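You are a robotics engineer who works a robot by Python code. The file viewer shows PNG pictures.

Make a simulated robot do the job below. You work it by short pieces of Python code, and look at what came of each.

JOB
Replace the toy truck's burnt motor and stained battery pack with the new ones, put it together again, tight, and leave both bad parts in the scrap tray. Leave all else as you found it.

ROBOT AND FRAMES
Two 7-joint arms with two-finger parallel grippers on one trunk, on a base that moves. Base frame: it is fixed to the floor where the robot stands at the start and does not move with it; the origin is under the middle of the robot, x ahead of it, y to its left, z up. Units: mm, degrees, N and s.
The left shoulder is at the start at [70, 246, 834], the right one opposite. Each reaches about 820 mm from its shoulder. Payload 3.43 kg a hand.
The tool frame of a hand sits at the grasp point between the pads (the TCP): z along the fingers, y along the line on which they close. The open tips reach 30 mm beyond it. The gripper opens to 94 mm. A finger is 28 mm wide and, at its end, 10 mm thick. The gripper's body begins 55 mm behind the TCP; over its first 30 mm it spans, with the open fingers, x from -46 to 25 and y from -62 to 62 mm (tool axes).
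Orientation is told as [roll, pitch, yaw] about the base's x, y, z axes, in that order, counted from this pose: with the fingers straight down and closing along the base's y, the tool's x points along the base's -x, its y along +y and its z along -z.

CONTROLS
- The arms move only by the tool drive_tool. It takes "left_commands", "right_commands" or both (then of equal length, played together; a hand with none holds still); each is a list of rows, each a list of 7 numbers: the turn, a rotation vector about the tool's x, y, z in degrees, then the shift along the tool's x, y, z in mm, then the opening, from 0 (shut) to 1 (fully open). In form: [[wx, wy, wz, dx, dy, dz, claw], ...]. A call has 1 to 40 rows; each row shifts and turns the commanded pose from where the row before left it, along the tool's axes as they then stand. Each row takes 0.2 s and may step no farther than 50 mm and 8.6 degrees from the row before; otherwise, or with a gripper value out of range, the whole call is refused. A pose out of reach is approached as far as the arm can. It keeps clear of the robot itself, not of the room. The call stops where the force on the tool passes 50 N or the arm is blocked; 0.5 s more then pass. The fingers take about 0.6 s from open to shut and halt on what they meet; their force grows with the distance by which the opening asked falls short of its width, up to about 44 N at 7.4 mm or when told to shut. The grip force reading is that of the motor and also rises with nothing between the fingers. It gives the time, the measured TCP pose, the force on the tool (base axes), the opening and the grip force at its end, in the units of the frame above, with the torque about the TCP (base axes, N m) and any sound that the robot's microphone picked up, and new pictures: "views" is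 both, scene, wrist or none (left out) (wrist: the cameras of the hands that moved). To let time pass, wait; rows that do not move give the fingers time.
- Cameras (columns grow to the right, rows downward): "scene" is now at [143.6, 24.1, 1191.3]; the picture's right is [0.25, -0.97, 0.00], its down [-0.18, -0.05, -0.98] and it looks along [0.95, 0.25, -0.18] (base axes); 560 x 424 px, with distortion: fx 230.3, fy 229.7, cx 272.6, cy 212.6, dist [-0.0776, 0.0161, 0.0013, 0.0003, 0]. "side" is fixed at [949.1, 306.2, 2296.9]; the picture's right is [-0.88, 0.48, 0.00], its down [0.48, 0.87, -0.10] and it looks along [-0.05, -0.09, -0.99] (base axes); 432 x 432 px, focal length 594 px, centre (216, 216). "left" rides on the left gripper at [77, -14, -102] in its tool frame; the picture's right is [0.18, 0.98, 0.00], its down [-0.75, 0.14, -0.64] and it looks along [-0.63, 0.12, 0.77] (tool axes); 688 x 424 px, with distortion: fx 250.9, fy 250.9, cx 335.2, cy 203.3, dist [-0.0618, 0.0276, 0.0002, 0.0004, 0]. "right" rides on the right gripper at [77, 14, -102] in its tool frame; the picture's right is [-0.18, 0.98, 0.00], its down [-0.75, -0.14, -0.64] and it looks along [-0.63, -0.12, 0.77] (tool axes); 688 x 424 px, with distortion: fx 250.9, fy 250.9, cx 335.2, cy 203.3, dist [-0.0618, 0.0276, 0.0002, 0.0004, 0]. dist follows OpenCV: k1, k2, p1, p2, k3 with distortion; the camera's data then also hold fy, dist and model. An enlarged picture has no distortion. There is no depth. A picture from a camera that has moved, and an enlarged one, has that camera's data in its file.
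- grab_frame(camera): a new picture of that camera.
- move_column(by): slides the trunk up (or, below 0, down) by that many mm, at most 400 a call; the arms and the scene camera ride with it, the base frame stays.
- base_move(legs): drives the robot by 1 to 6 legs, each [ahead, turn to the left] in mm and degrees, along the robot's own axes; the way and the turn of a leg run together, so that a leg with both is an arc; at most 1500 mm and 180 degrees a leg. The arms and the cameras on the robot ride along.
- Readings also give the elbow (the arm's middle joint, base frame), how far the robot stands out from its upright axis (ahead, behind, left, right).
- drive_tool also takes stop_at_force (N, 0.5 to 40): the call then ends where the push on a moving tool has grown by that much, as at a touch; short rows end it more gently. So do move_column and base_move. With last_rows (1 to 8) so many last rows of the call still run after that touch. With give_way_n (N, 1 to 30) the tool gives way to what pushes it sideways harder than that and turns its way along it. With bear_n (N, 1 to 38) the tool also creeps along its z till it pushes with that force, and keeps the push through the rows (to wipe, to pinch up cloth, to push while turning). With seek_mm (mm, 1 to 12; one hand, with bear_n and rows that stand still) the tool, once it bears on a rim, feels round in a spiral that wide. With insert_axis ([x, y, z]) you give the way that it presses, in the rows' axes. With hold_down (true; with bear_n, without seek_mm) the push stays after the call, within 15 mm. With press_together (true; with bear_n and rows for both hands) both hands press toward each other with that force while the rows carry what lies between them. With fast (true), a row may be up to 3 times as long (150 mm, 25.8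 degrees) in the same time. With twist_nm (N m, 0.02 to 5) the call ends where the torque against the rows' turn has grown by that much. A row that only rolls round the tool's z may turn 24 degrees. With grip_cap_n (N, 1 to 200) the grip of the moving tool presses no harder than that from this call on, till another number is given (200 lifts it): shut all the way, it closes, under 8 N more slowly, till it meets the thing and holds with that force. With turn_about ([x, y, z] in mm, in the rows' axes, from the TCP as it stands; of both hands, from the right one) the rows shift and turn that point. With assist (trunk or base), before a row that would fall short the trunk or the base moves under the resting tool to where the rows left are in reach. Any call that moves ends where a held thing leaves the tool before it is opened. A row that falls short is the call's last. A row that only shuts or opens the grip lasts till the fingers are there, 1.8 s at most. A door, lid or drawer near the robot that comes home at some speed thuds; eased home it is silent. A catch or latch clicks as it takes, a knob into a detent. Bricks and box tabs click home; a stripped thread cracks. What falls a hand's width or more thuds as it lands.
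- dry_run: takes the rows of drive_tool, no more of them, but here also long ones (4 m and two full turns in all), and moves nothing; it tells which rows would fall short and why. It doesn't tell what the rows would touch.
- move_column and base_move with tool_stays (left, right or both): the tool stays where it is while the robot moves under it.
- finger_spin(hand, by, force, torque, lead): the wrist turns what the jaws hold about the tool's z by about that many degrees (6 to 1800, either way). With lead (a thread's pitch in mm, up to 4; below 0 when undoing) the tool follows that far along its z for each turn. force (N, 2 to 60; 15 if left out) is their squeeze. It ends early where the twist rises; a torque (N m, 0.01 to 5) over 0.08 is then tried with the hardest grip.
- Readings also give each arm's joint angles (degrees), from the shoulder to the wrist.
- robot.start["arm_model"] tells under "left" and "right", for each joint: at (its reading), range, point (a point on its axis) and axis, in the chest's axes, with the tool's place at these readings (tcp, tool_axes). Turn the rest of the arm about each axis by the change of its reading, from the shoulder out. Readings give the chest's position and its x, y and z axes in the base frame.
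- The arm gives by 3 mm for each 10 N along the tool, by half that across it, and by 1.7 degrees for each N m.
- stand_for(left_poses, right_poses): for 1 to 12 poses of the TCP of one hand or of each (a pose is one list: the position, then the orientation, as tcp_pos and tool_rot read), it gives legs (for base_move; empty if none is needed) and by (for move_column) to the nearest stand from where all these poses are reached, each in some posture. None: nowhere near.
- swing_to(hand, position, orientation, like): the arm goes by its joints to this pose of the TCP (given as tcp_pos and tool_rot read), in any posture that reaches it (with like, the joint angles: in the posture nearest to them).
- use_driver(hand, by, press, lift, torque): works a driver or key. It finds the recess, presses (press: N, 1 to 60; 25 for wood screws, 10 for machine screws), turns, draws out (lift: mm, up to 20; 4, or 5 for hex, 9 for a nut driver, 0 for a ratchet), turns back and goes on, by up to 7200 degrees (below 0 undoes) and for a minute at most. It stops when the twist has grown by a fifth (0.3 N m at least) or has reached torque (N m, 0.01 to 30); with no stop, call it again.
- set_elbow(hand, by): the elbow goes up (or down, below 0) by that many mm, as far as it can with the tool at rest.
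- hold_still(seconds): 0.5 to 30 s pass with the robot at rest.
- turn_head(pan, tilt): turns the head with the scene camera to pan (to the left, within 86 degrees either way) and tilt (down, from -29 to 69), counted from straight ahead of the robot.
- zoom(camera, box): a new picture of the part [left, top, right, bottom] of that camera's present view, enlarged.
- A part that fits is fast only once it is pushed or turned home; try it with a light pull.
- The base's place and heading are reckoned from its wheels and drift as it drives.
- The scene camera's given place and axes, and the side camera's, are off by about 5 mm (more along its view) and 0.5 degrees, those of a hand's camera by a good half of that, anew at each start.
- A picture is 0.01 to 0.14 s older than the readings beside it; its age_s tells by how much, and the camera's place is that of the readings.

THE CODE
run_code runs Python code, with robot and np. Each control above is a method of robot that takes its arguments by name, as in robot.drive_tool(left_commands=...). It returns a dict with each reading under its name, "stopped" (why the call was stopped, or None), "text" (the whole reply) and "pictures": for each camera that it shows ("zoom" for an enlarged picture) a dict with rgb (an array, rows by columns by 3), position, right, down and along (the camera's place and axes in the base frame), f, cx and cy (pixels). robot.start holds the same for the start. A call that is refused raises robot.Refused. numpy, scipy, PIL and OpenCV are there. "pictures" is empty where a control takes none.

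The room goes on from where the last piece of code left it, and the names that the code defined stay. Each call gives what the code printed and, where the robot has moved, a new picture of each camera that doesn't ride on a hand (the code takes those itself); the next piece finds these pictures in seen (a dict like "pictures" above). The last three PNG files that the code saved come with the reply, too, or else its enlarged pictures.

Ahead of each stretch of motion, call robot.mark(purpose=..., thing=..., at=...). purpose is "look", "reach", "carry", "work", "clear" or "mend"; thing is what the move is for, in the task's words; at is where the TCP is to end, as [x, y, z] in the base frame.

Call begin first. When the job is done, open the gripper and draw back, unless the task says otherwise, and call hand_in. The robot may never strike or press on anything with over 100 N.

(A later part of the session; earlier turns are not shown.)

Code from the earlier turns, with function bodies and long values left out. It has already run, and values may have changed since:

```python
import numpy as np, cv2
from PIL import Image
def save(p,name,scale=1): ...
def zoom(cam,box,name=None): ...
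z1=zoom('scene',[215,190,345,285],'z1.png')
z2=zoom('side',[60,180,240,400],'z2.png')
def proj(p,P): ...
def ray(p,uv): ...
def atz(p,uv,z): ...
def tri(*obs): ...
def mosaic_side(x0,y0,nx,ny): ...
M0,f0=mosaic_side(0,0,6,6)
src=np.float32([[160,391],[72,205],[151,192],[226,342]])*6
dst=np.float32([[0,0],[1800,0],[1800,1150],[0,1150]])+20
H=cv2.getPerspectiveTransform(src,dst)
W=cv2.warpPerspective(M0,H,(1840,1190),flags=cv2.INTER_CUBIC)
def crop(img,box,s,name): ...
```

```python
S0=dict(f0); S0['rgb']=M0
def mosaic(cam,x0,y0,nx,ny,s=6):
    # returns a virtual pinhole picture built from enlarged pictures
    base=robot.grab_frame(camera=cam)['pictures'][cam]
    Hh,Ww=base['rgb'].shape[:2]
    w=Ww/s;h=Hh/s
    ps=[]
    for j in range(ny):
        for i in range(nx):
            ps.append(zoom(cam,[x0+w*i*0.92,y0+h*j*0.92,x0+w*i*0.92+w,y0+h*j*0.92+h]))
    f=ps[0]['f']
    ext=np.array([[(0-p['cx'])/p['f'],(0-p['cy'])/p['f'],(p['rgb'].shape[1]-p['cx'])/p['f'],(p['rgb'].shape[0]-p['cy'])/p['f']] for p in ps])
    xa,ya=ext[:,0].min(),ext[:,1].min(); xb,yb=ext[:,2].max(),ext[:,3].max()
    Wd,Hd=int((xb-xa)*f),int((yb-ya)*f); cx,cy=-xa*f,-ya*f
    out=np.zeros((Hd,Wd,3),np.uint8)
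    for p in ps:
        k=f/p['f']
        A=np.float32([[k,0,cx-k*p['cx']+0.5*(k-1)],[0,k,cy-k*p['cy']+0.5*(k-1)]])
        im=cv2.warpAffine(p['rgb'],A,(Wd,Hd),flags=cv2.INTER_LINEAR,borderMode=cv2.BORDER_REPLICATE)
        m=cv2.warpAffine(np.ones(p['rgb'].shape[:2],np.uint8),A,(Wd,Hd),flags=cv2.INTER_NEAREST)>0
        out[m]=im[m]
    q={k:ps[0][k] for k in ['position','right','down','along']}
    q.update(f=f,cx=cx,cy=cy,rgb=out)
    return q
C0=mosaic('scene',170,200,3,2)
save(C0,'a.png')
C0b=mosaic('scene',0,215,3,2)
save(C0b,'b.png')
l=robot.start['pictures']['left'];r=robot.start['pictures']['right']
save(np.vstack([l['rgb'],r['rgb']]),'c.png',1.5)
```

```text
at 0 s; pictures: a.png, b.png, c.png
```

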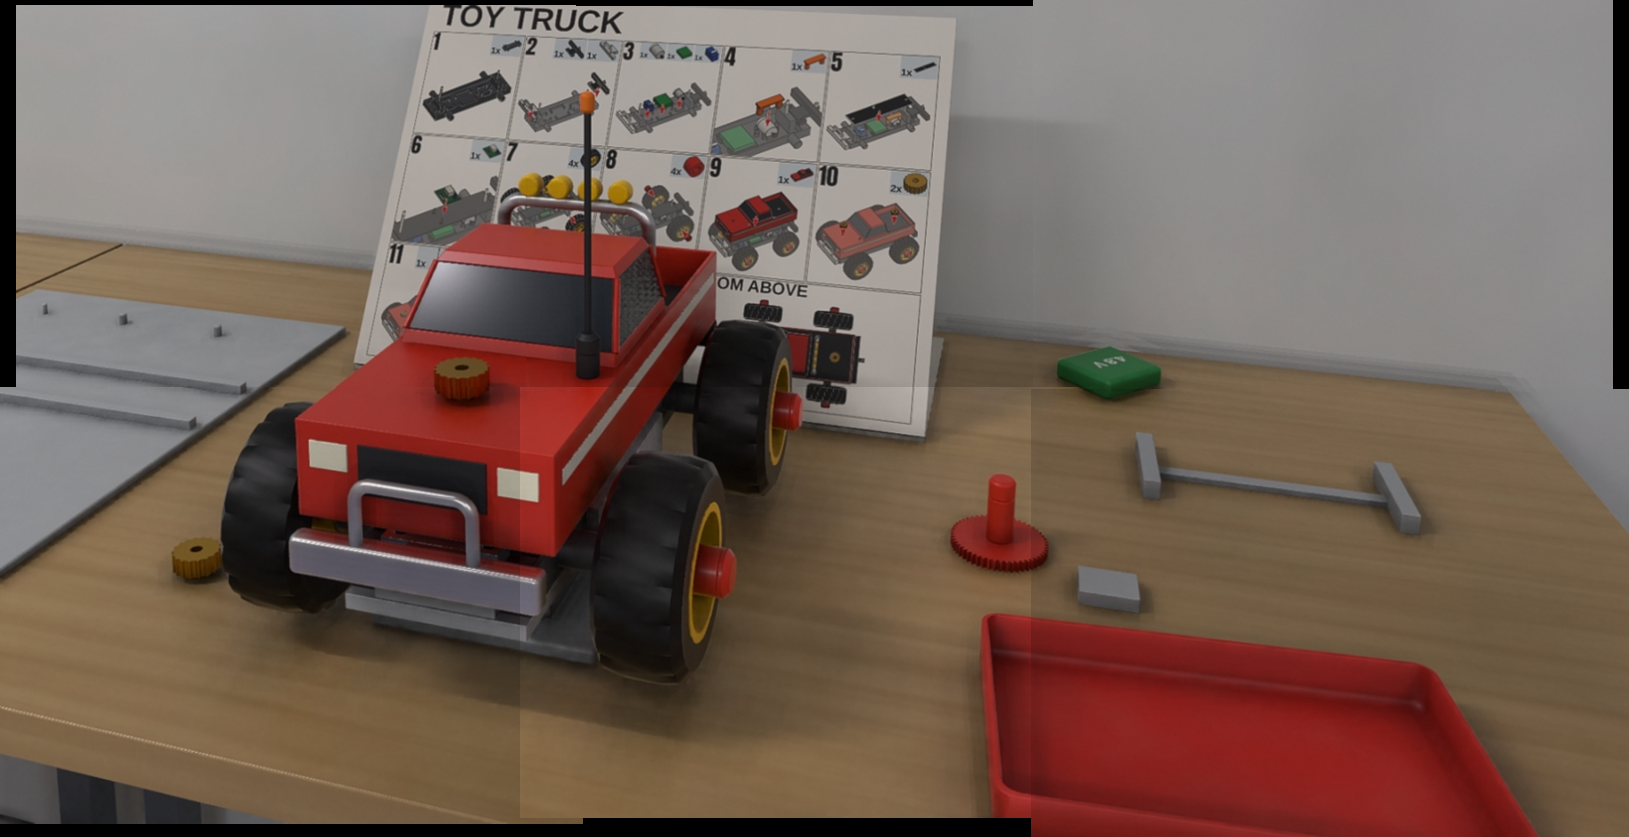

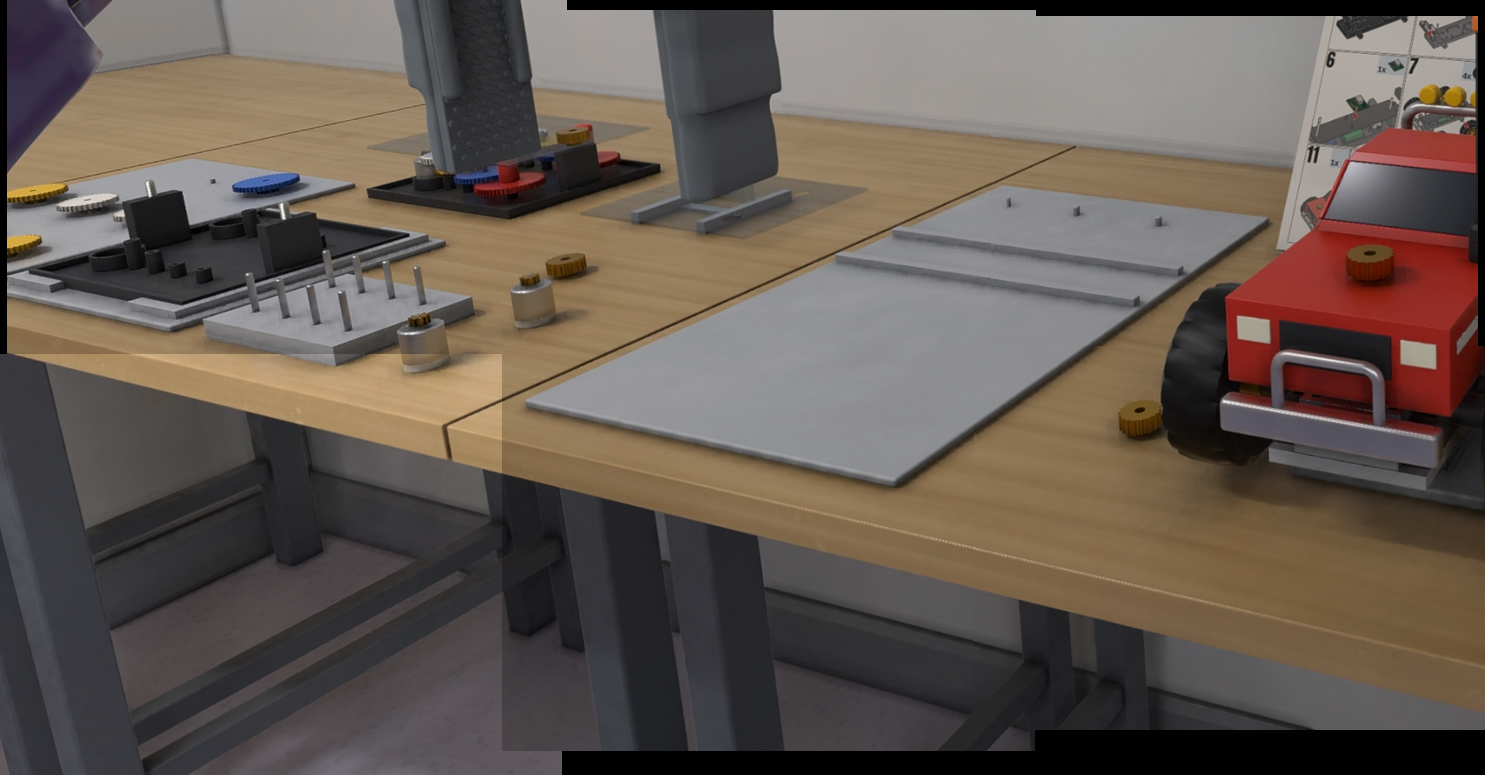

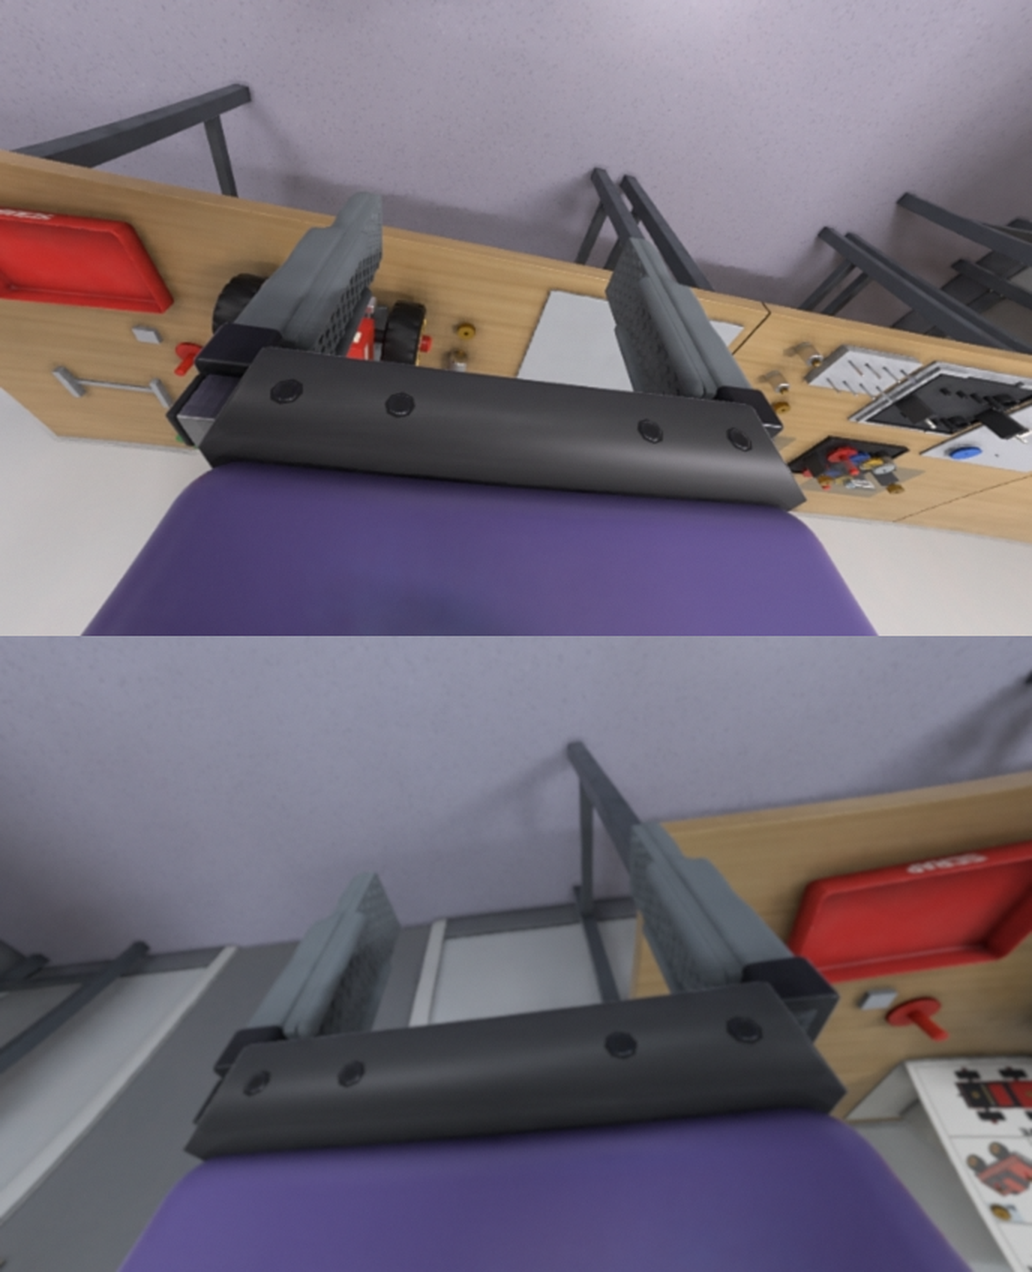

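```python
np.set_printoptions(precision=1,suppress=True)
cs=lambda u,v:(u/1.4+950,v/1.4+800)
fs=lambda u,v:(u*2592/1932,v*2592/1932)
pairs={'nutF':(cs(1208,550),(461,367)),'ant':(cs(1042,383),(587,95)),'hoodFR':(cs(1244,289),(556,455)),'hoodFL':(cs(1449,684),(297,418)),
'spare':(cs(1316,1179),(196,548)),'bedRR':(cs(270,764),(716,251)),'gear':(cs(217,149),(1002,481)),'roofFR':(cs(865,505),(613,266)),'roofFL':(cs(1035,838),(436,250)),
'roofRL':(cs(833,932),(482,224)),'roofRR':(cs(682,600),(644,237)),'cabbaseFR':(cs(930,457),(617,362)),
'batt':(fs(350,780),(1110,360)),'block':(fs(836,574),(1108,580)),'trayc':(fs(1008,606),(986,617)),'lamp1':(cs(638,703),(620,189)),'lamp4':(cs(730,889),(530,184)),
'sheetTR':(fs(322,923),(955,18)),'sheetBR':(fs(675,863),(925,435)),'tablecorner':(fs(46,411),(1513,392))}
for k,(a,b) in pairs.items():
    print(k,tri((S0,a),(C0,b)))
for k,(a,b) in {'matFR':(fs(1637,1308),(896,480)),'matFL':(fs(1893,1802),(526,402)),'matBR':(fs(932,1662),(1268,219)),'pin1':(fs(1081,1767),(1158,218)),'pin2':(fs(1154,1917),(1077,208)),'rail1':(fs(1261,1510),(1136,296)),'rail2':(fs(1163,1557),(1180,267))}.items():
    print(k,tri((S0,a),(C0b,b)))
```

```text
nutF (array([688.6, 242.8, 949.2]), [1.4, 1.4])
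ant (array([ 728. ,  192.8, 1071.8]), [1.7, 1.7])
hoodFR (array([641.6, 182.9, 935.4]), [0.8, 0.8])
hoodFL (array([646.5, 305.2, 935.7]), [0.4, 0.4])
spare (array([727.1, 414.2, 812.9]), [0.3, 0.3])
bedRR (array([941. , 170.9, 932.5]), [2.0, 2.0])
gear (array([867.2,  -7.2, 836.4]), [3.0, 3.0])
roofFR (array([768.3, 190.7, 976.5]), [2.4, 2.4])
roofFL (array([772.1, 289.1, 975.7]), [1.2, 1.2])
roofRL (array([831.1, 285.4, 973.1]), [1.5, 1.5])
roofRR (array([823.7, 188.9, 975.2]), [1.8, 1.8])
cabbaseFR (array([741.1, 182.8, 937. ]), [1.1, 1.1])
batt (array([1130.2,  -88.3,  811.7]), [2.7, 2.7])
block (array([831.3, -62.3, 805.4]), [3.4, 3.4])
trayc (array([755.5,   2.5, 820. ]), [1.6, 1.6])
lamp1 (array([848.8, 209. , 994.2]), [1.8, 1.8])
lamp4 (array([851.1, 263.1, 992.9]), [1.6, 1.6])
sheetTR (array([1142.6,   32.4, 1058.5]), [3.2, 3.2])
sheetBR (array([990.9,  39.2, 801.6]), [1.9, 1.9])
tablecorner (array([1188.8, -371.3,  793.1]), [3.0, 3.0])
matFR (array([637.4, 515.7, 804. ]), [0.5, 0.5])
matFL (array([650.2, 814.1, 803.3]), [2.0, 2.0])
matBR (array([1075. ,  498.8,  799.6]), [0.7, 0.7])
pin1 (array([1029.7,  585.4,  809.1]), [0.2, 0.2])
pin2 (array([1033.7,  673.1,  809. ]), [0.8, 0.8])
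rail1 (array([876.1, 511.4, 810.4]), [0.2, 0.2])
rail2 (array([935.6, 508.3, 809.4]), [0.2, 0.2])
at 0 s; pictures: none, as the robot has not moved
```

```python
from scipy.spatial.transform import Rotation as Rot
from scipy.optimize import least_squares
AM=robot.start['arm_model']
R0=np.diag([-1.,1,-1])
def rpy2R(rpy): return Rot.from_euler('xyz',rpy,degrees=True).as_matrix()@R0
def R2rpy(R): return Rot.from_matrix(R@R0.T).as_euler('xyz',degrees=True)
def fk(h,q,allp=False):
    m=AM[h]; R=np.eye(3); t=np.zeros(3); pts=[]
    for i in range(7):
        a=np.array(m['axis'][i]);a=a/np.linalg.norm(a); p=np.array(m['point'][i])
        pts.append(R@p+t)
        Ri=Rot.from_rotvec(a*np.radians(q[i]-m['at'][i])).as_matrix()
        t=R@(p-Ri@p)+t; R=R@Ri
    P=R@np.array(m['tcp'])+t; Rt=R@np.array(m['tool_axes']).T
    return (P,Rt,np.array(pts)) if allp else (P,Rt)
def ik(h,P,R,q0,w=0.02):
    rg=np.array(AM[h]['range'])
    def f(q):
        p,r=fk(h,q)
        return np.r_[p-P,Rot.from_matrix(r@R.T).as_rotvec()*200,w*(q-q0)]
    s=least_squares(f,np.clip(q0,rg[:,0]+2.1,rg[:,1]-2.1),bounds=(rg[:,0]+2,rg[:,1]-2))
    return s.x,np.linalg.norm(s.fun[:6])
for h in ['left','right']:
    P,R,pts=fk(h,AM[h]['at'],True)
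    print(np.linalg.norm(pts[3]-pts[1]),np.linalg.norm(pts[5]-pts[3]),np.linalg.norm(P-pts[5]))
    ax=np.array(AM[h]['axis']); print([round(float(np.degrees(np.arccos(ax[i]@ax[i+1])))) for i in range(6)])
G=mosaic('scene',30,70,2,3)
save(G,'a.png')
for zc in [[ [689,243,970,0,0,0],[895,235,940,0,0,0],[1030,630,900,0,0,0],[760,660,850,0,0,0]]]:
    print(robot.stand_for(left_poses=zc,right_poses=[[1130,-88,832,0,0,45],[690,-90,850,0,0,0],[790,238,890,0,0,90]])['text'])
```

```text
291.03585689739333 335.73279553835664 190.0023684062912
[90, 90, 90, 90, 60, 60]
291.0831152780937 335.80410956389443 190.0000263157876
[90, 90, 90, 90, 60, 60]
legs: None
by: None
at 0 s; pictures: scene, side, a.png
```

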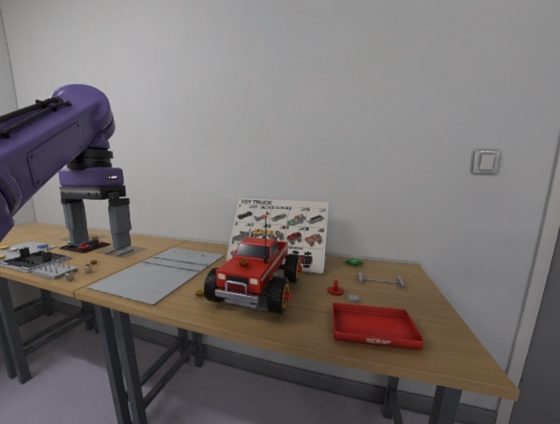

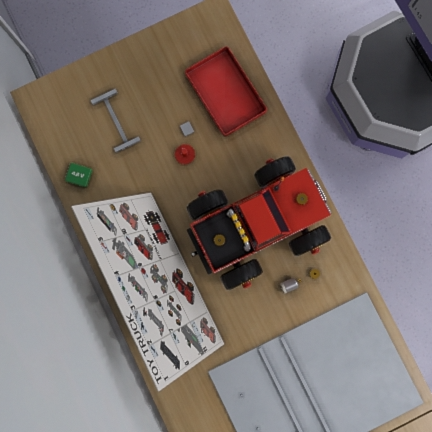

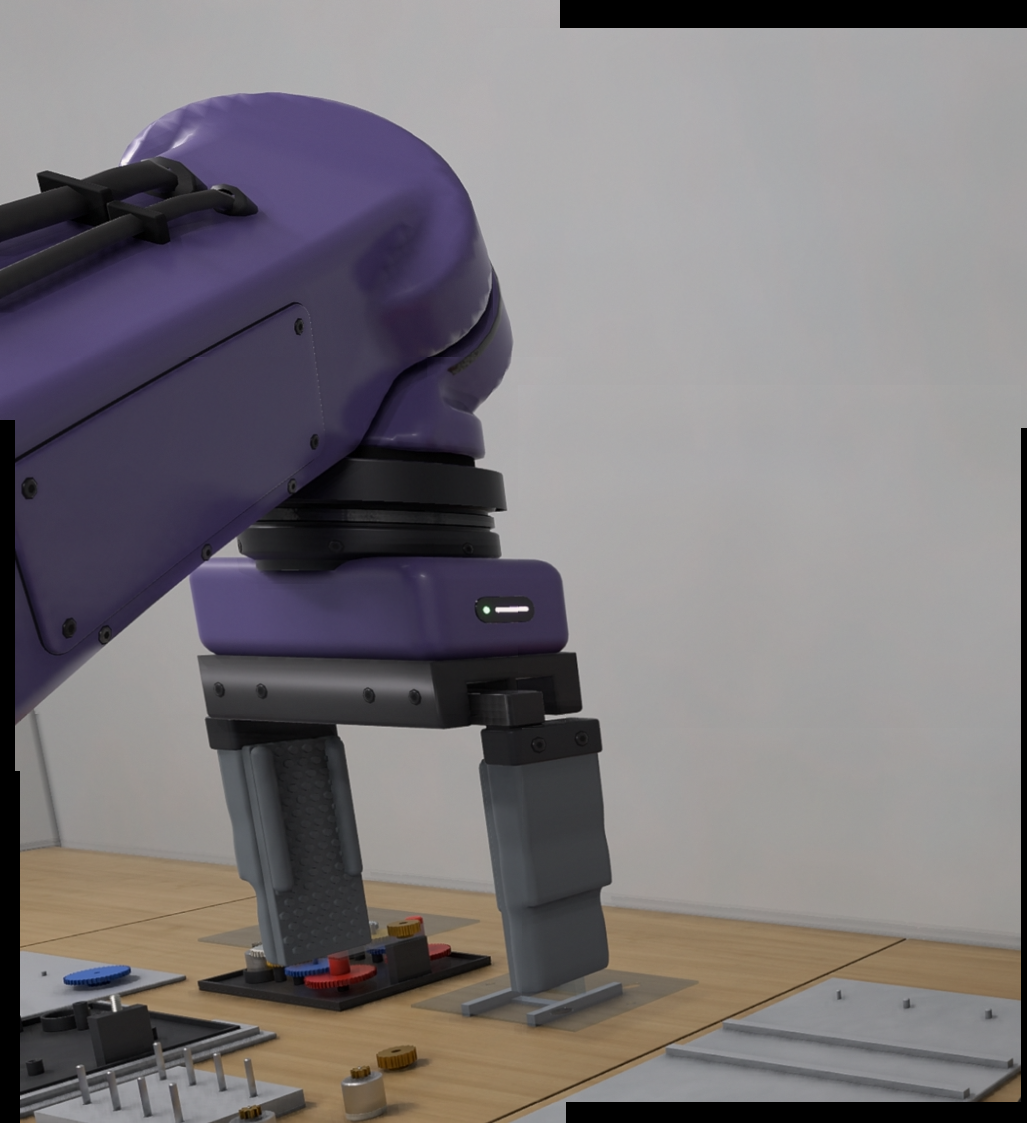

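```python
def box_edges(lo,hi):
    import itertools
    c=np.array(list(itertools.product(*zip(lo,hi))),float)
    return [(c[i],c[j]) for i in range(8) for j in range(i+1,8) if np.sum(c[i]!=c[j])==1]
def draw(p,edges,col=(0,255,0),img=None,th=1):
    img=p['rgb'].copy() if img is None else img
    for a,b in edges:
        u=proj(p,np.linspace(a,b,6))
        cv2.polylines(img,[np.round(u*16).astype(np.int32)],False,col,th,cv2.LINE_AA,4)
    return img
P=np.array(robot.start['left_tcp_pos']);R=rpy2R(robot.start['left_tool_rot'])
E=box_edges([-14,47,0],[14,57,30])+box_edges([-14,-57,0],[14,-47,30])+box_edges([-46,-62,-85],[25,62,-55])
im=draw(G,[(P+R@a,P+R@b) for a,b in E])
crop(im,[100,500,750,1050],2.2,'a.png')
L=robot.grab_frame(camera='left')['pictures']['left']
Lm=mosaic('left',130,110,4,3)
im=draw(Lm,[(P+R@a,P+R@b) for a,b in E[:24]])
save(im,'b.png',0.7)
```

```text
at 0 s; pictures: a.png, b.png
```

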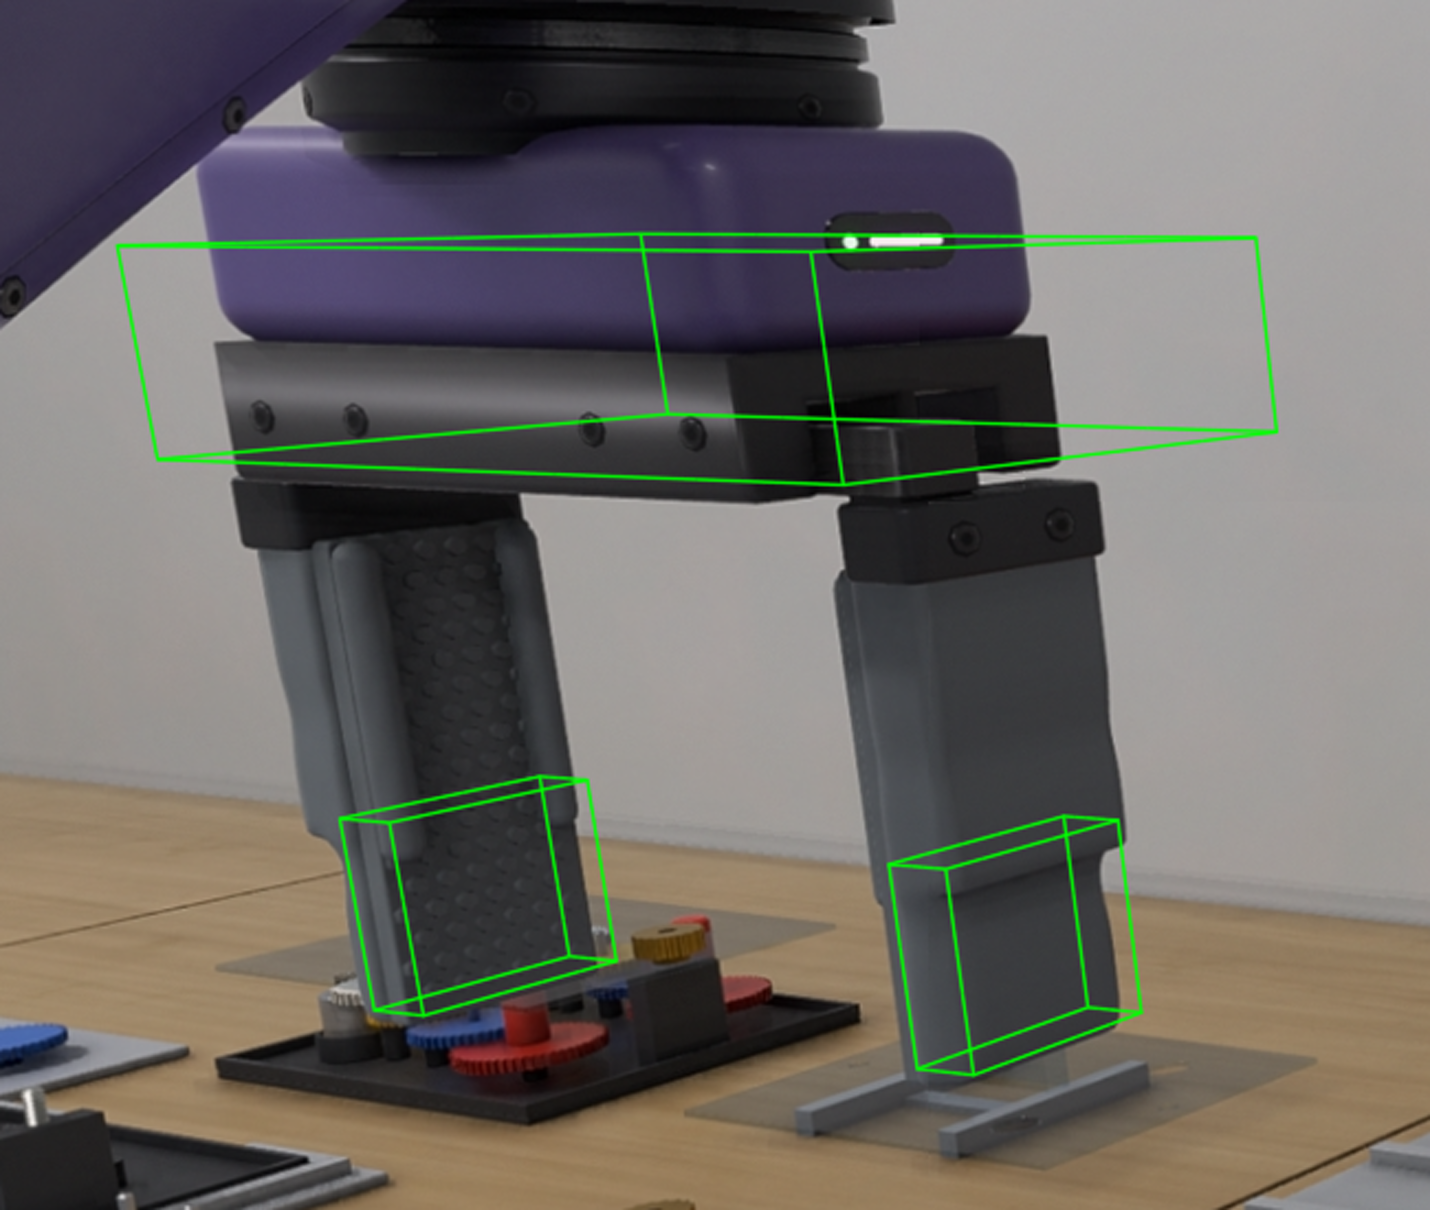

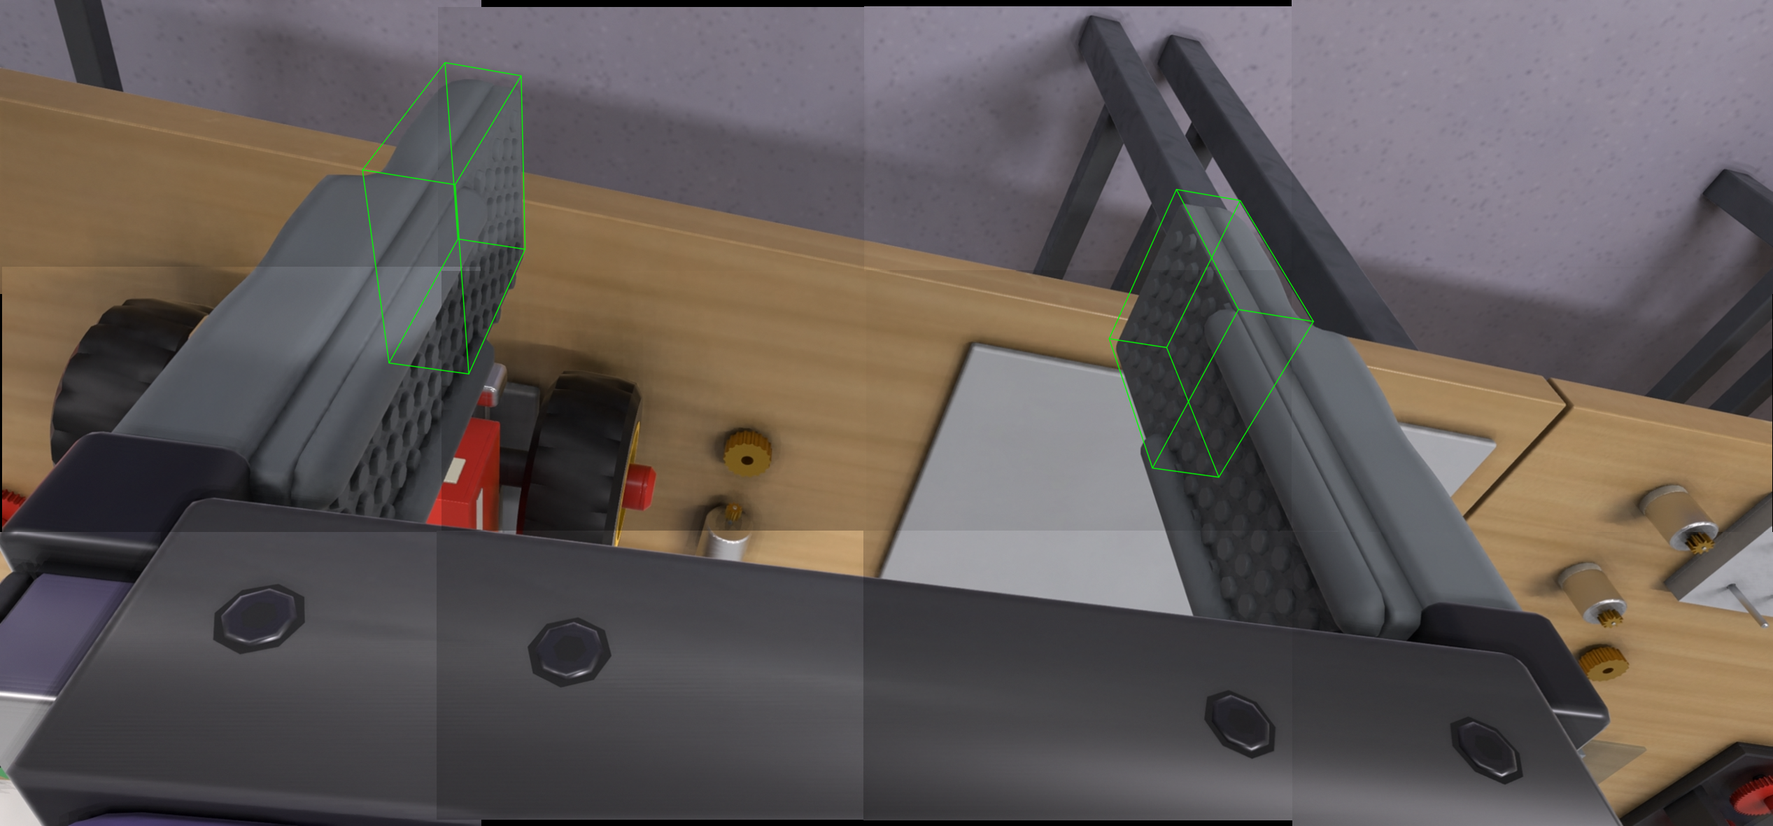

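```python
from scipy.spatial.transform import Slerp
ST=dict(robot.start)
def upd(r):
    for k,v in r.items():
        if k not in('pictures','text'): ST[k]=v
    return r
def pose(h): return np.array(ST[h+'_tcp_pos'],float),rpy2R(ST[h+'_tool_rot'])
def torows(poses,P,R,grips):
    rows=[]
    for (p,r),g in zip(poses,grips):
        rows.append(list(map(float,np.r_[Rot.from_matrix(R.T@r).as_rotvec(degrees=True),R.T@(p-P),g])))
        P,R=p,r
    return rows
def dry(h,pts,off=np.zeros(3)):
    P,R=pose(h)
    rows=torows([(np.array(p[:3])-off,rpy2R(p[3:])) for p in pts],P,R,[1]*len(pts))
    return robot.dry_run(**{h+'_commands':rows})['text']
for z in [250,300,350]: print(z,atz(S0,fs(1815,165),z),atz(S0,fs(1932,375),z),atz(S0,fs(1610,600),z))
off=np.array([450,230,300.])
print(dry('left',[[689,243,1100,0,0,0],[689,243,969,0,0,0],[689,243,969,0,0,-90],[689,243,969,0,0,0],[689,243,969,0,0,90]],off))
print(dry('left',[[895,235,1100,0,0,0],[895,235,940,0,0,0],[1032,629,1000,0,0,0],[1032,629,900,0,0,0],[1038,761,950,0,0,0],[760,660,850,0,0,0]],off))
print(dry('right',[[1100,-88,950,0,0,45],[1130,-88,832,0,0,45],[690,-90,850,0,0,0],[790,238,1000,0,0,90],[790,238,890,0,0,90],[689,243,969,0,0,0]],off))
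```

```text
250 [ -59.6 -123.5  250. ] [-53.2  70.2 250. ] [262.6 105.6 250. ]
300 [ -35. -113.  300.] [-28.7  75.9 300. ] [279.4 110.5 300. ]
350 [ -10.3 -102.6  350. ] [ -4.2  81.7 350. ] [296.2 115.4 350. ]
left hand would fall short: row 1, 2, 3, 4, 5 (row 1: the arm would meet the robot's body; short by 440.0 mm and 0.0 degrees; another posture of the arm reaches the last pose; with assist the robot looks for a place from which the rows are in reach)
left hand would fall short: row 1, 2, 3 (row 1: the arm would meet the robot's body; short by 368.0 mm and 0.0 degrees; another posture of the arm reaches the last pose; with assist the robot looks for a place from which the rows are in reach)
right hand would fall short: row 3, 4 (row 3: joint 4 at its end (1 is at the shoulder); short by 53.0 mm and 5.0 degrees; another posture of the arm reaches the last pose; with assist the robot looks for a place from which the rows are in reach)
at 0 s; pictures: scene, side
```

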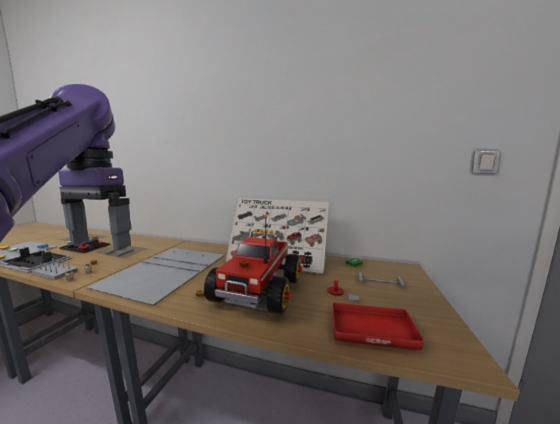

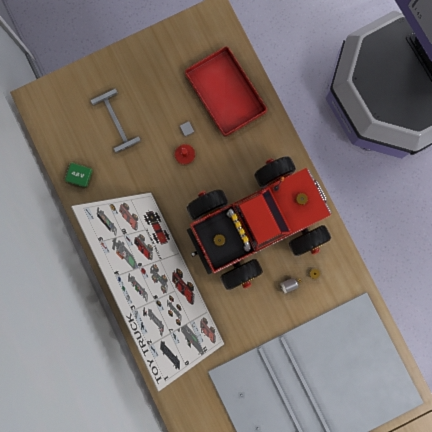

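```python
def rel(pts,x0,y0,hd,lift):
    out=[]
    c,s=np.cos(np.radians(hd)),np.sin(np.radians(hd))
    for p in pts:
        dx,dy=p[0]-x0,p[1]-y0
        R=Rot.from_euler('z',-hd,degrees=True).as_matrix()@rpy2R(p[3:])
        out.append([float(v) for v in [c*dx+s*dy+0.9,-s*dx+c*dy+3,p[2]-lift]+list(R2rpy(R))])
    return out
LP=[[689,243,969,0,0,0],[689,243,969,0,0,-100],[689,243,1040,0,0,0],[895,235,950,0,0,0],[880,297,1060,0,0,0],[690,740,870,0,0,90],[910,660,850,0,0,90],[850,238,900,0,0,0]]
RP=[[690,-90,850,0,0,0],[790,238,1000,0,0,90],[790,238,890,0,0,90],[850,238,890,0,0,0],[800,415,832,0,0,0]]
BP=[[1130,-88,832,0,0,45]]
for st in [(400,230,0,350),(400,230,0,280),(430,230,0,280),(400,230,15,280),(420,260,15,300),(400,200,12,300)]:
    print(st,[robot.stand_for(**kw)['text'].replace('\n',' ') for kw in [dict(left_poses=rel(LP,*st)),dict(right_poses=rel(RP,*st)),dict(right_poses=rel(BP,*st))]])
print(robot.stand_for(left_poses=LP,right_poses=RP)['text'])
print(robot.stand_for(left_poses=LP,right_poses=RP+BP)['text'])
```

```text
(400, 230, 0, 350) ['legs: [] by: 0.0', 'legs: [[0.0, -90.0], [-75.0, 0.0], [0.0, 90.0]] by: -100.0', 'legs: [[225.0, 0.0]] by: 0.0']
(400, 230, 0, 280) ['legs: [] by: 0.0', 'legs: [[0.0, -90.0], [-75.0, 0.0], [0.0, 90.0]] by: 0.0', 'legs: [[225.0, 0.0]] by: 0.0']
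(430, 230, 0, 280) ['legs: [] by: 0.0', 'legs: [[0.0, -90.0], [-75.0, 0.0], [0.0, 90.0]] by: 100.0', 'legs: [[150.0, 0.0]] by: 0.0']
(400, 230, 15, 280) ['legs: [[0.0, -15.0]] by: 0.0', 'legs: [[0.0, -90.0], [-75.0, 0.0], [0.0, 90.0]] by: 0.0', 'legs: [[150.0, 0.0]] by: 0.0']
(420, 260, 15, 300) ['legs: [[0.0, -15.0]] by: 0.0', 'legs: [] by: 100.0', 'legs: [[0.0, -45.0], [106.1, 0.0], [0.0, 45.0]] by: 0.0']
(400, 200, 12, 300) ['legs: [[0.0, -15.0]] by: 0.0', 'legs: [[0.0, -90.0], [-150.0, 0.0], [0.0, 90.0]] by: 0.0', 'legs: [[150.0, 0.0]] by: 0.0']
legs: [[0.0, 33.7], [540.8, 0.0], [0.0, -33.7]]
by: 400.0
legs: None
by: None
at 0 s; pictures: scene, side
```

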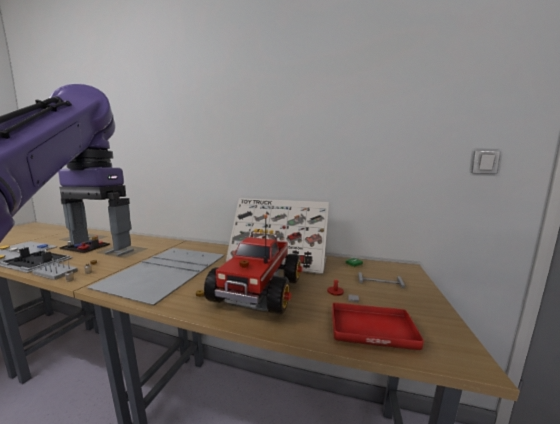

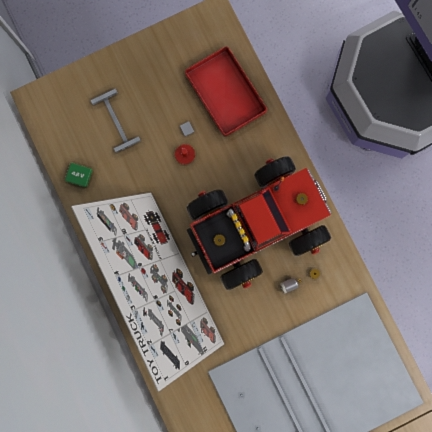

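```python
def family(h,Pw,Rw,chest,n=25,sign=-1):
    P=np.array(Pw,float)-chest; out=[]
    rng=np.random.default_rng(0); rg=np.array(AM[h]['range'])
    for i in range(n):
        q0=rng.uniform(rg[:,0],rg[:,1]); q0[5]=sign*abs(q0[5])
        q,e=ik(h,P,Rw,q0,w=0.002)
        if e<1 and np.sign(q[5])==sign:
            el=fk(h,q,True)[2][3]+chest
            out.append(np.r_[q,el])
    out=np.array(sorted(out,key=lambda a:a[-1]))
    return out
ch=np.array([438,287,835+380.])
np.set_printoptions(precision=0,suppress=True,linewidth=150)
for h,p in [('left',[689,243,969,0,0,-50]),('left',[895,235,950,0,0,0]),('left',[690,740,870,0,0,90]),('right',[800,415,832,0,0,0]),('right',[790,238,890,0,0,90]),('right',[710,-100,850,0,0,0])]:
    f=family(h,p[:3],rpy2R(p[3:]),ch,n=16); print(h,p); print(f[::max(1,len(f)//5)])
np.set_printoptions(precision=1,suppress=True,linewidth=150)
```

```text
left [689, 243, 969, 0, 0, -50]
[[  46.    8.  105.  124.  -53. -162.  123.  723.  547. 1019.]
 [  76.   12.   88.  124.  -66. -115.  100.  788.  563. 1144.]
 [ 107.    6.   71.  124.  -63.  -79.   87.  789.  536. 1290.]
 [ 108.    6.   70.  124.  -63.  -78.   86.  788.  534. 1293.]
 [ 156.  -21.   54.  124.  -11.  -30.   32.  632.  407. 1446.]
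 [ 156.  -21.   54.  124.  -11.  -30.   32.  632.  407. 1446.]]
left [895, 235, 950, 0, 0, 0]
[[  76.   10.   94.   87.  -69. -110.  112.  790.  554. 1145.]
 [  99.    6.   68.   87.  -56.  -83.  101.  797.  537. 1249.]
 [ 104.    4.   63.   87.  -52.  -77.   98.  793.  527. 1271.]
 [ 124.  -12.   40.   87.  -23.  -55.   76.  753.  455. 1351.]
 [ 130.  -21.   32.   87.   -4.  -49.   62.  726.  415. 1367.]
 [ 130.  -21.   32.   87.   -4.  -49.   62.  726.  415. 1367.]]
left [690, 740, 870, 0, 0, 90]
[[   1.  -16. -126.  131. -119. -162.  102.  530.  474.  931.]
 [  96.  121.   55.  131.  -89.  -83.  129.  384.  795. 1186.]
 [  91.  -21.  -58.  131.  133.  -78.   -2.  787.  453. 1205.]
 [  88.  118.   61.  131.  -89.  -78.  129.  393.  801. 1205.]
 [  56.  114.   85.  131.  -88.  -63.  128.  432.  810. 1263.]
 [ 127.   12.  -39.  131.   98.  -28.  -28.  745.  611. 1365.]
 [ 146.   34.  -38.  131.  -32.   -4.   74.  654.  712. 1393.]
 [ 144.   32.  -38.  131.   20.   -3.   23.  664.  703. 1393.]]
right [800, 415, 832, 0, 0, 0]
[[  58.   -3.   88.   81.  -89. -103.  118.  753.   85. 1064.]
 [  75.   -6.   72.   81.  -78.  -86.  117.  781.   98. 1132.]
 [  78.   -7.   69.   81.  -76.  -81.  116.  784.  104. 1147.]
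 [ 101.  -21.   47.   81.  -53.  -54.  104.  770.  165. 1244.]
 [ 101.  -21.   47.   81.  -53.  -54.  104.  770.  165. 1244.]
 [ 101.  -21.   47.   81.  -53.  -54.  104.  770.  165. 1244.]]
right [790, 238, 890, 0, 0, 90]
[[  25.   22.  126.  119.  -83. -149.   36.  643.  -44.  971.]
 [  69.   33.   86.  119.  -81. -103.   30.  748.  -93. 1119.]
 [  90.   29.   66.  119.  -78.  -82.   26.  775.  -74. 1203.]
 [ 138.  -21.   27.  119.  -10.  -18.  -38.  705.  157. 1395.]
 [ 138.  -21.   27.  119.  -10.  -18.  -38.  705.  157. 1395.]]
right [710, -100, 850, 0, 0, 0]
[[  90.  106.   53.  134.  -96.  -76.   55.  450. -244. 1197.]
 [  69.  103.   71.  134.  -96.  -70.   56.  468. -248. 1220.]
 [  53.  103.   86.  134.  -96.  -66.   57.  479. -248. 1234.]
 [  39.  103.   99.  134.  -96.  -64.   57.  489. -248. 1245.]
 [  15.  105.  121.  134.  -97.  -58.   58.  510. -246. 1267.]
 [ 157.   59.  -29.  134.  -99.  -37.   62.  585. -216. 1329.]
 [ 119.   -4.  -30.  134.  117.  -35. -114.  773.   48. 1334.]
 [ 153.   55.  -27.  134. -100.  -32.   63.  601. -205. 1340.]]
at 0 s; pictures: none, as the robot has not moved
```

```python
def show(r,h=None):
    upd(r)
    ks=['stopped','time']
    for hh in ([h] if h else ['left','right']):
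        ks+=[hh+'_'+k for k in['tcp_pos','tool_rot','force','torque','gripper_width','gripper_force','joint angles']]
    print('; '.join(f"{k.replace('left_','L').replace('right_','R')}={r.get(k)}" for k in ks))
    known=set(robot.start.keys())
    ex={k:v for k,v in r.items() if k not in known}
    if ex: print('  extra',ex)
    return r
robot.mark(purpose='reach',thing='toy truck',at=[866,694,1477])
r=robot.move_column(by=380); print(r['text']); upd(r)
r=robot.base_move(legs=[[277.4,66.3],[277.4,-66.3]]); print(r['text']); upd(r)
r=robot.turn_head(pan=0,tilt=60); upd(r); print(r['head pan, tilt'],r['pictures']['scene']['position'])
```

```text
time: 4.9
left_tcp_pos: [428.5, 406.8, 1476.6]
left_tool_rot: [0.0, -0.2, 0.0]
left_force: [0.4, 0.7, -0.6]
left_torque: [-0.03, 0.02, 0.02]
left_gripper_width: 93.8
left_gripper_force: 0.0
left_joint angles: [164.4, 5.7, -25.9, 45.5, 75.2, -162.7, 47.7]
left_elbow: [174.0, 289.4, 1481.3]
right_tcp_pos: [490.3, -463.1, 1380.6]
right_tool_rot: [0.0, -0.1, 0.0]
right_force: [-1.2, 0.0, -0.5]
right_torque: [-0.03, 0.03, -0.01]
right_gripper_width: 93.8
right_gripper_force: 0.1
right_joint angles: [152.6, 6.1, -37.4, 49.3, 60.7, -132.3, 15.5]
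right_elbow: [222.5, -294.9, 1456.8]
trunk travel left (down, up): [-794.0, 46.0]
robot x, y, heading: [0.9, 3.0, 0.0]
stands out: [541.0, 272.0, 470.0, 524.0]
chest position: [0.6, -0.9, 1213.5]
chest axes: [[1.0, 0.0, -0.0001], [0.0, 1.0, 0.0001], [0.0001, -0.0001, 1.0]]
head pan, tilt: [14.5, 10.5]
time: 11.6
left_tcp_pos: [862.9, 696.6, 1476.7]
left_tool_rot: [0.1, -0.2, 0.3]
left_force: [0.3, 0.7, -0.8]
left_torque: [-0.01, 0.02, -0.02]
left_gripper_width: 93.8
left_gripper_force: 0.0
left_joint angles: [164.4, 5.8, -25.7, 45.3, 75.6, -163.3, 48.3]
left_elbow: [608.7, 577.3, 1483.3]
right_tcp_pos: [929.8, -173.0, 1381.7]
right_tool_rot: [0.0, 0.1, 0.3]
right_force: [-0.8, 0.2, -0.2]
right_torque: [0.03, 0.03, 0.01]
right_gripper_width: 93.8
right_gripper_force: 0.1
right_joint angles: [152.7, 6.2, -37.2, 49.2, 60.6, -132.5, 15.7]
right_elbow: [660.3, -7.5, 1457.7]
trunk travel left (down, up): [-795.0, 45.0]
robot x, y, heading: [436.4, 288.5, 0.4]
stands out: [542.0, 272.0, 470.0, 524.0]
chest position: [436.4, 286.6, 1215.4]
chest axes: [[1.0, 0.0052, -0.0004], [-0.0052, 1.0, 0.0003], [0.0004, -0.0003, 1.0]]
head pan, tilt: [14.5, 10.5]
[0.0, 60.0] [ 555.3  287.7 1495.5]
at 13 s; pictures: scene, side
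```

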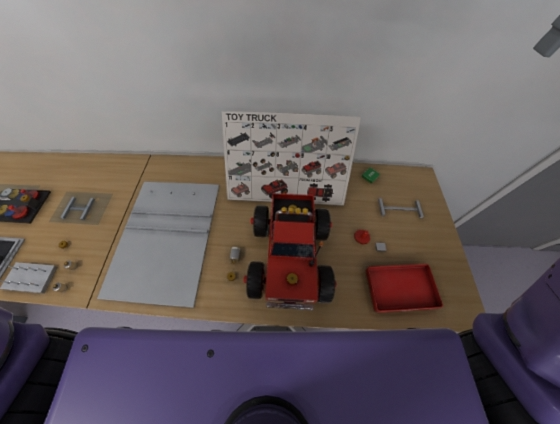

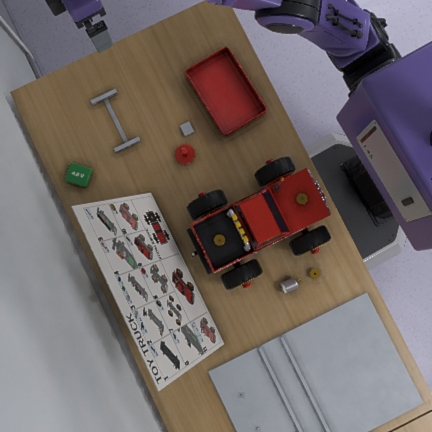

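```python
C1=mosaic('scene',215,160,3,3)
save(C1,'a.png',1.2)
C1b=mosaic('scene',90,170,2,3)
save(C1b,'b.png',1)
print(C1['rgb'].shape)
```

```text
(1280, 1680, 3)
at 13 s; pictures: b.png
```

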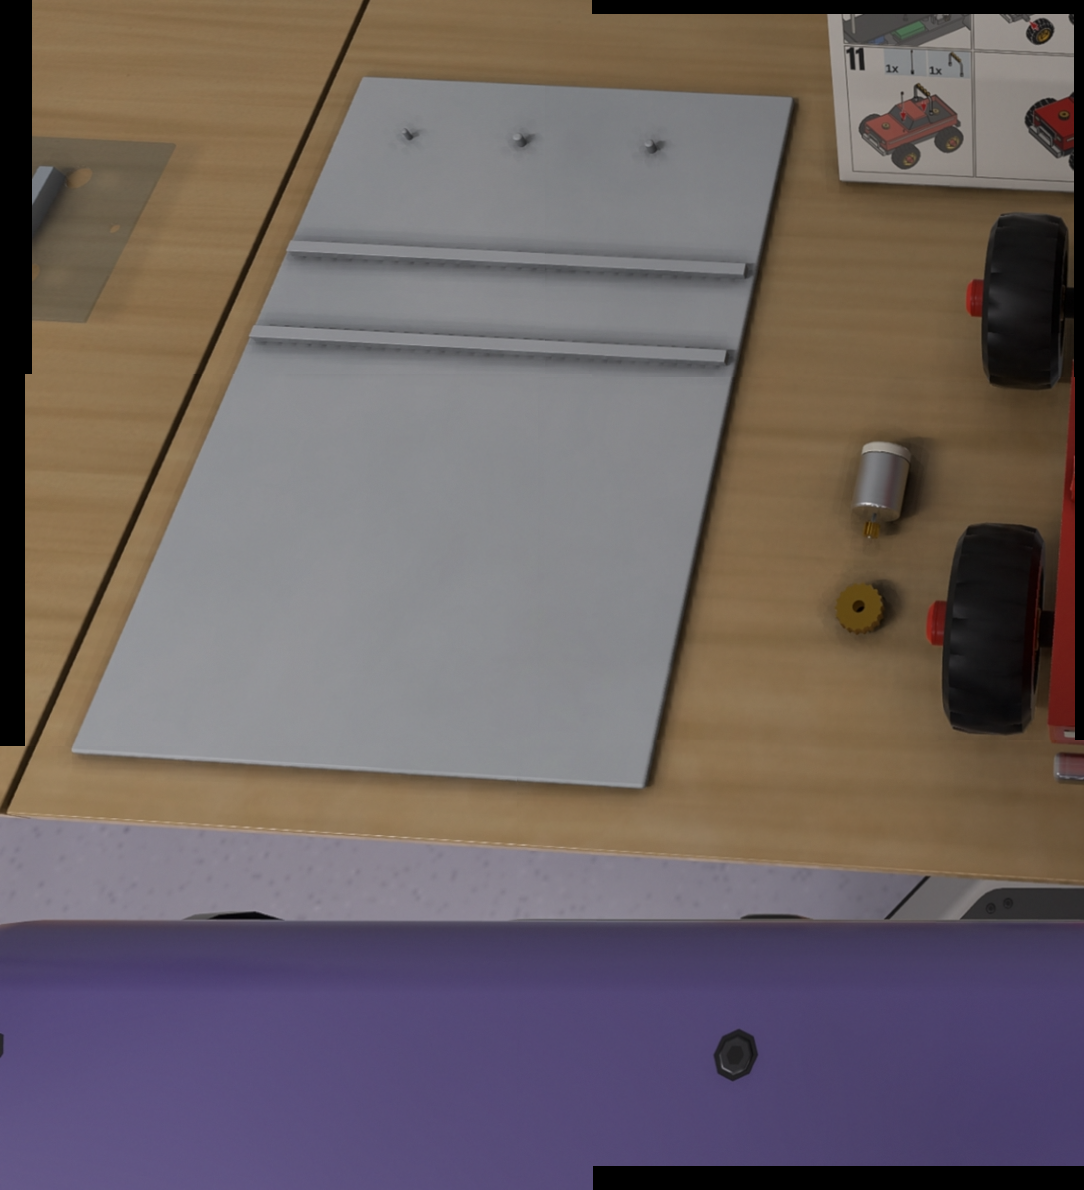

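```python
crop(C1['rgb'],[60,170,780,950],2,'a.png')
crop(C1['rgb'],[760,0,1480,950],1,'b.png')
```

```text
at 13 s; pictures: a.png, b.png
```

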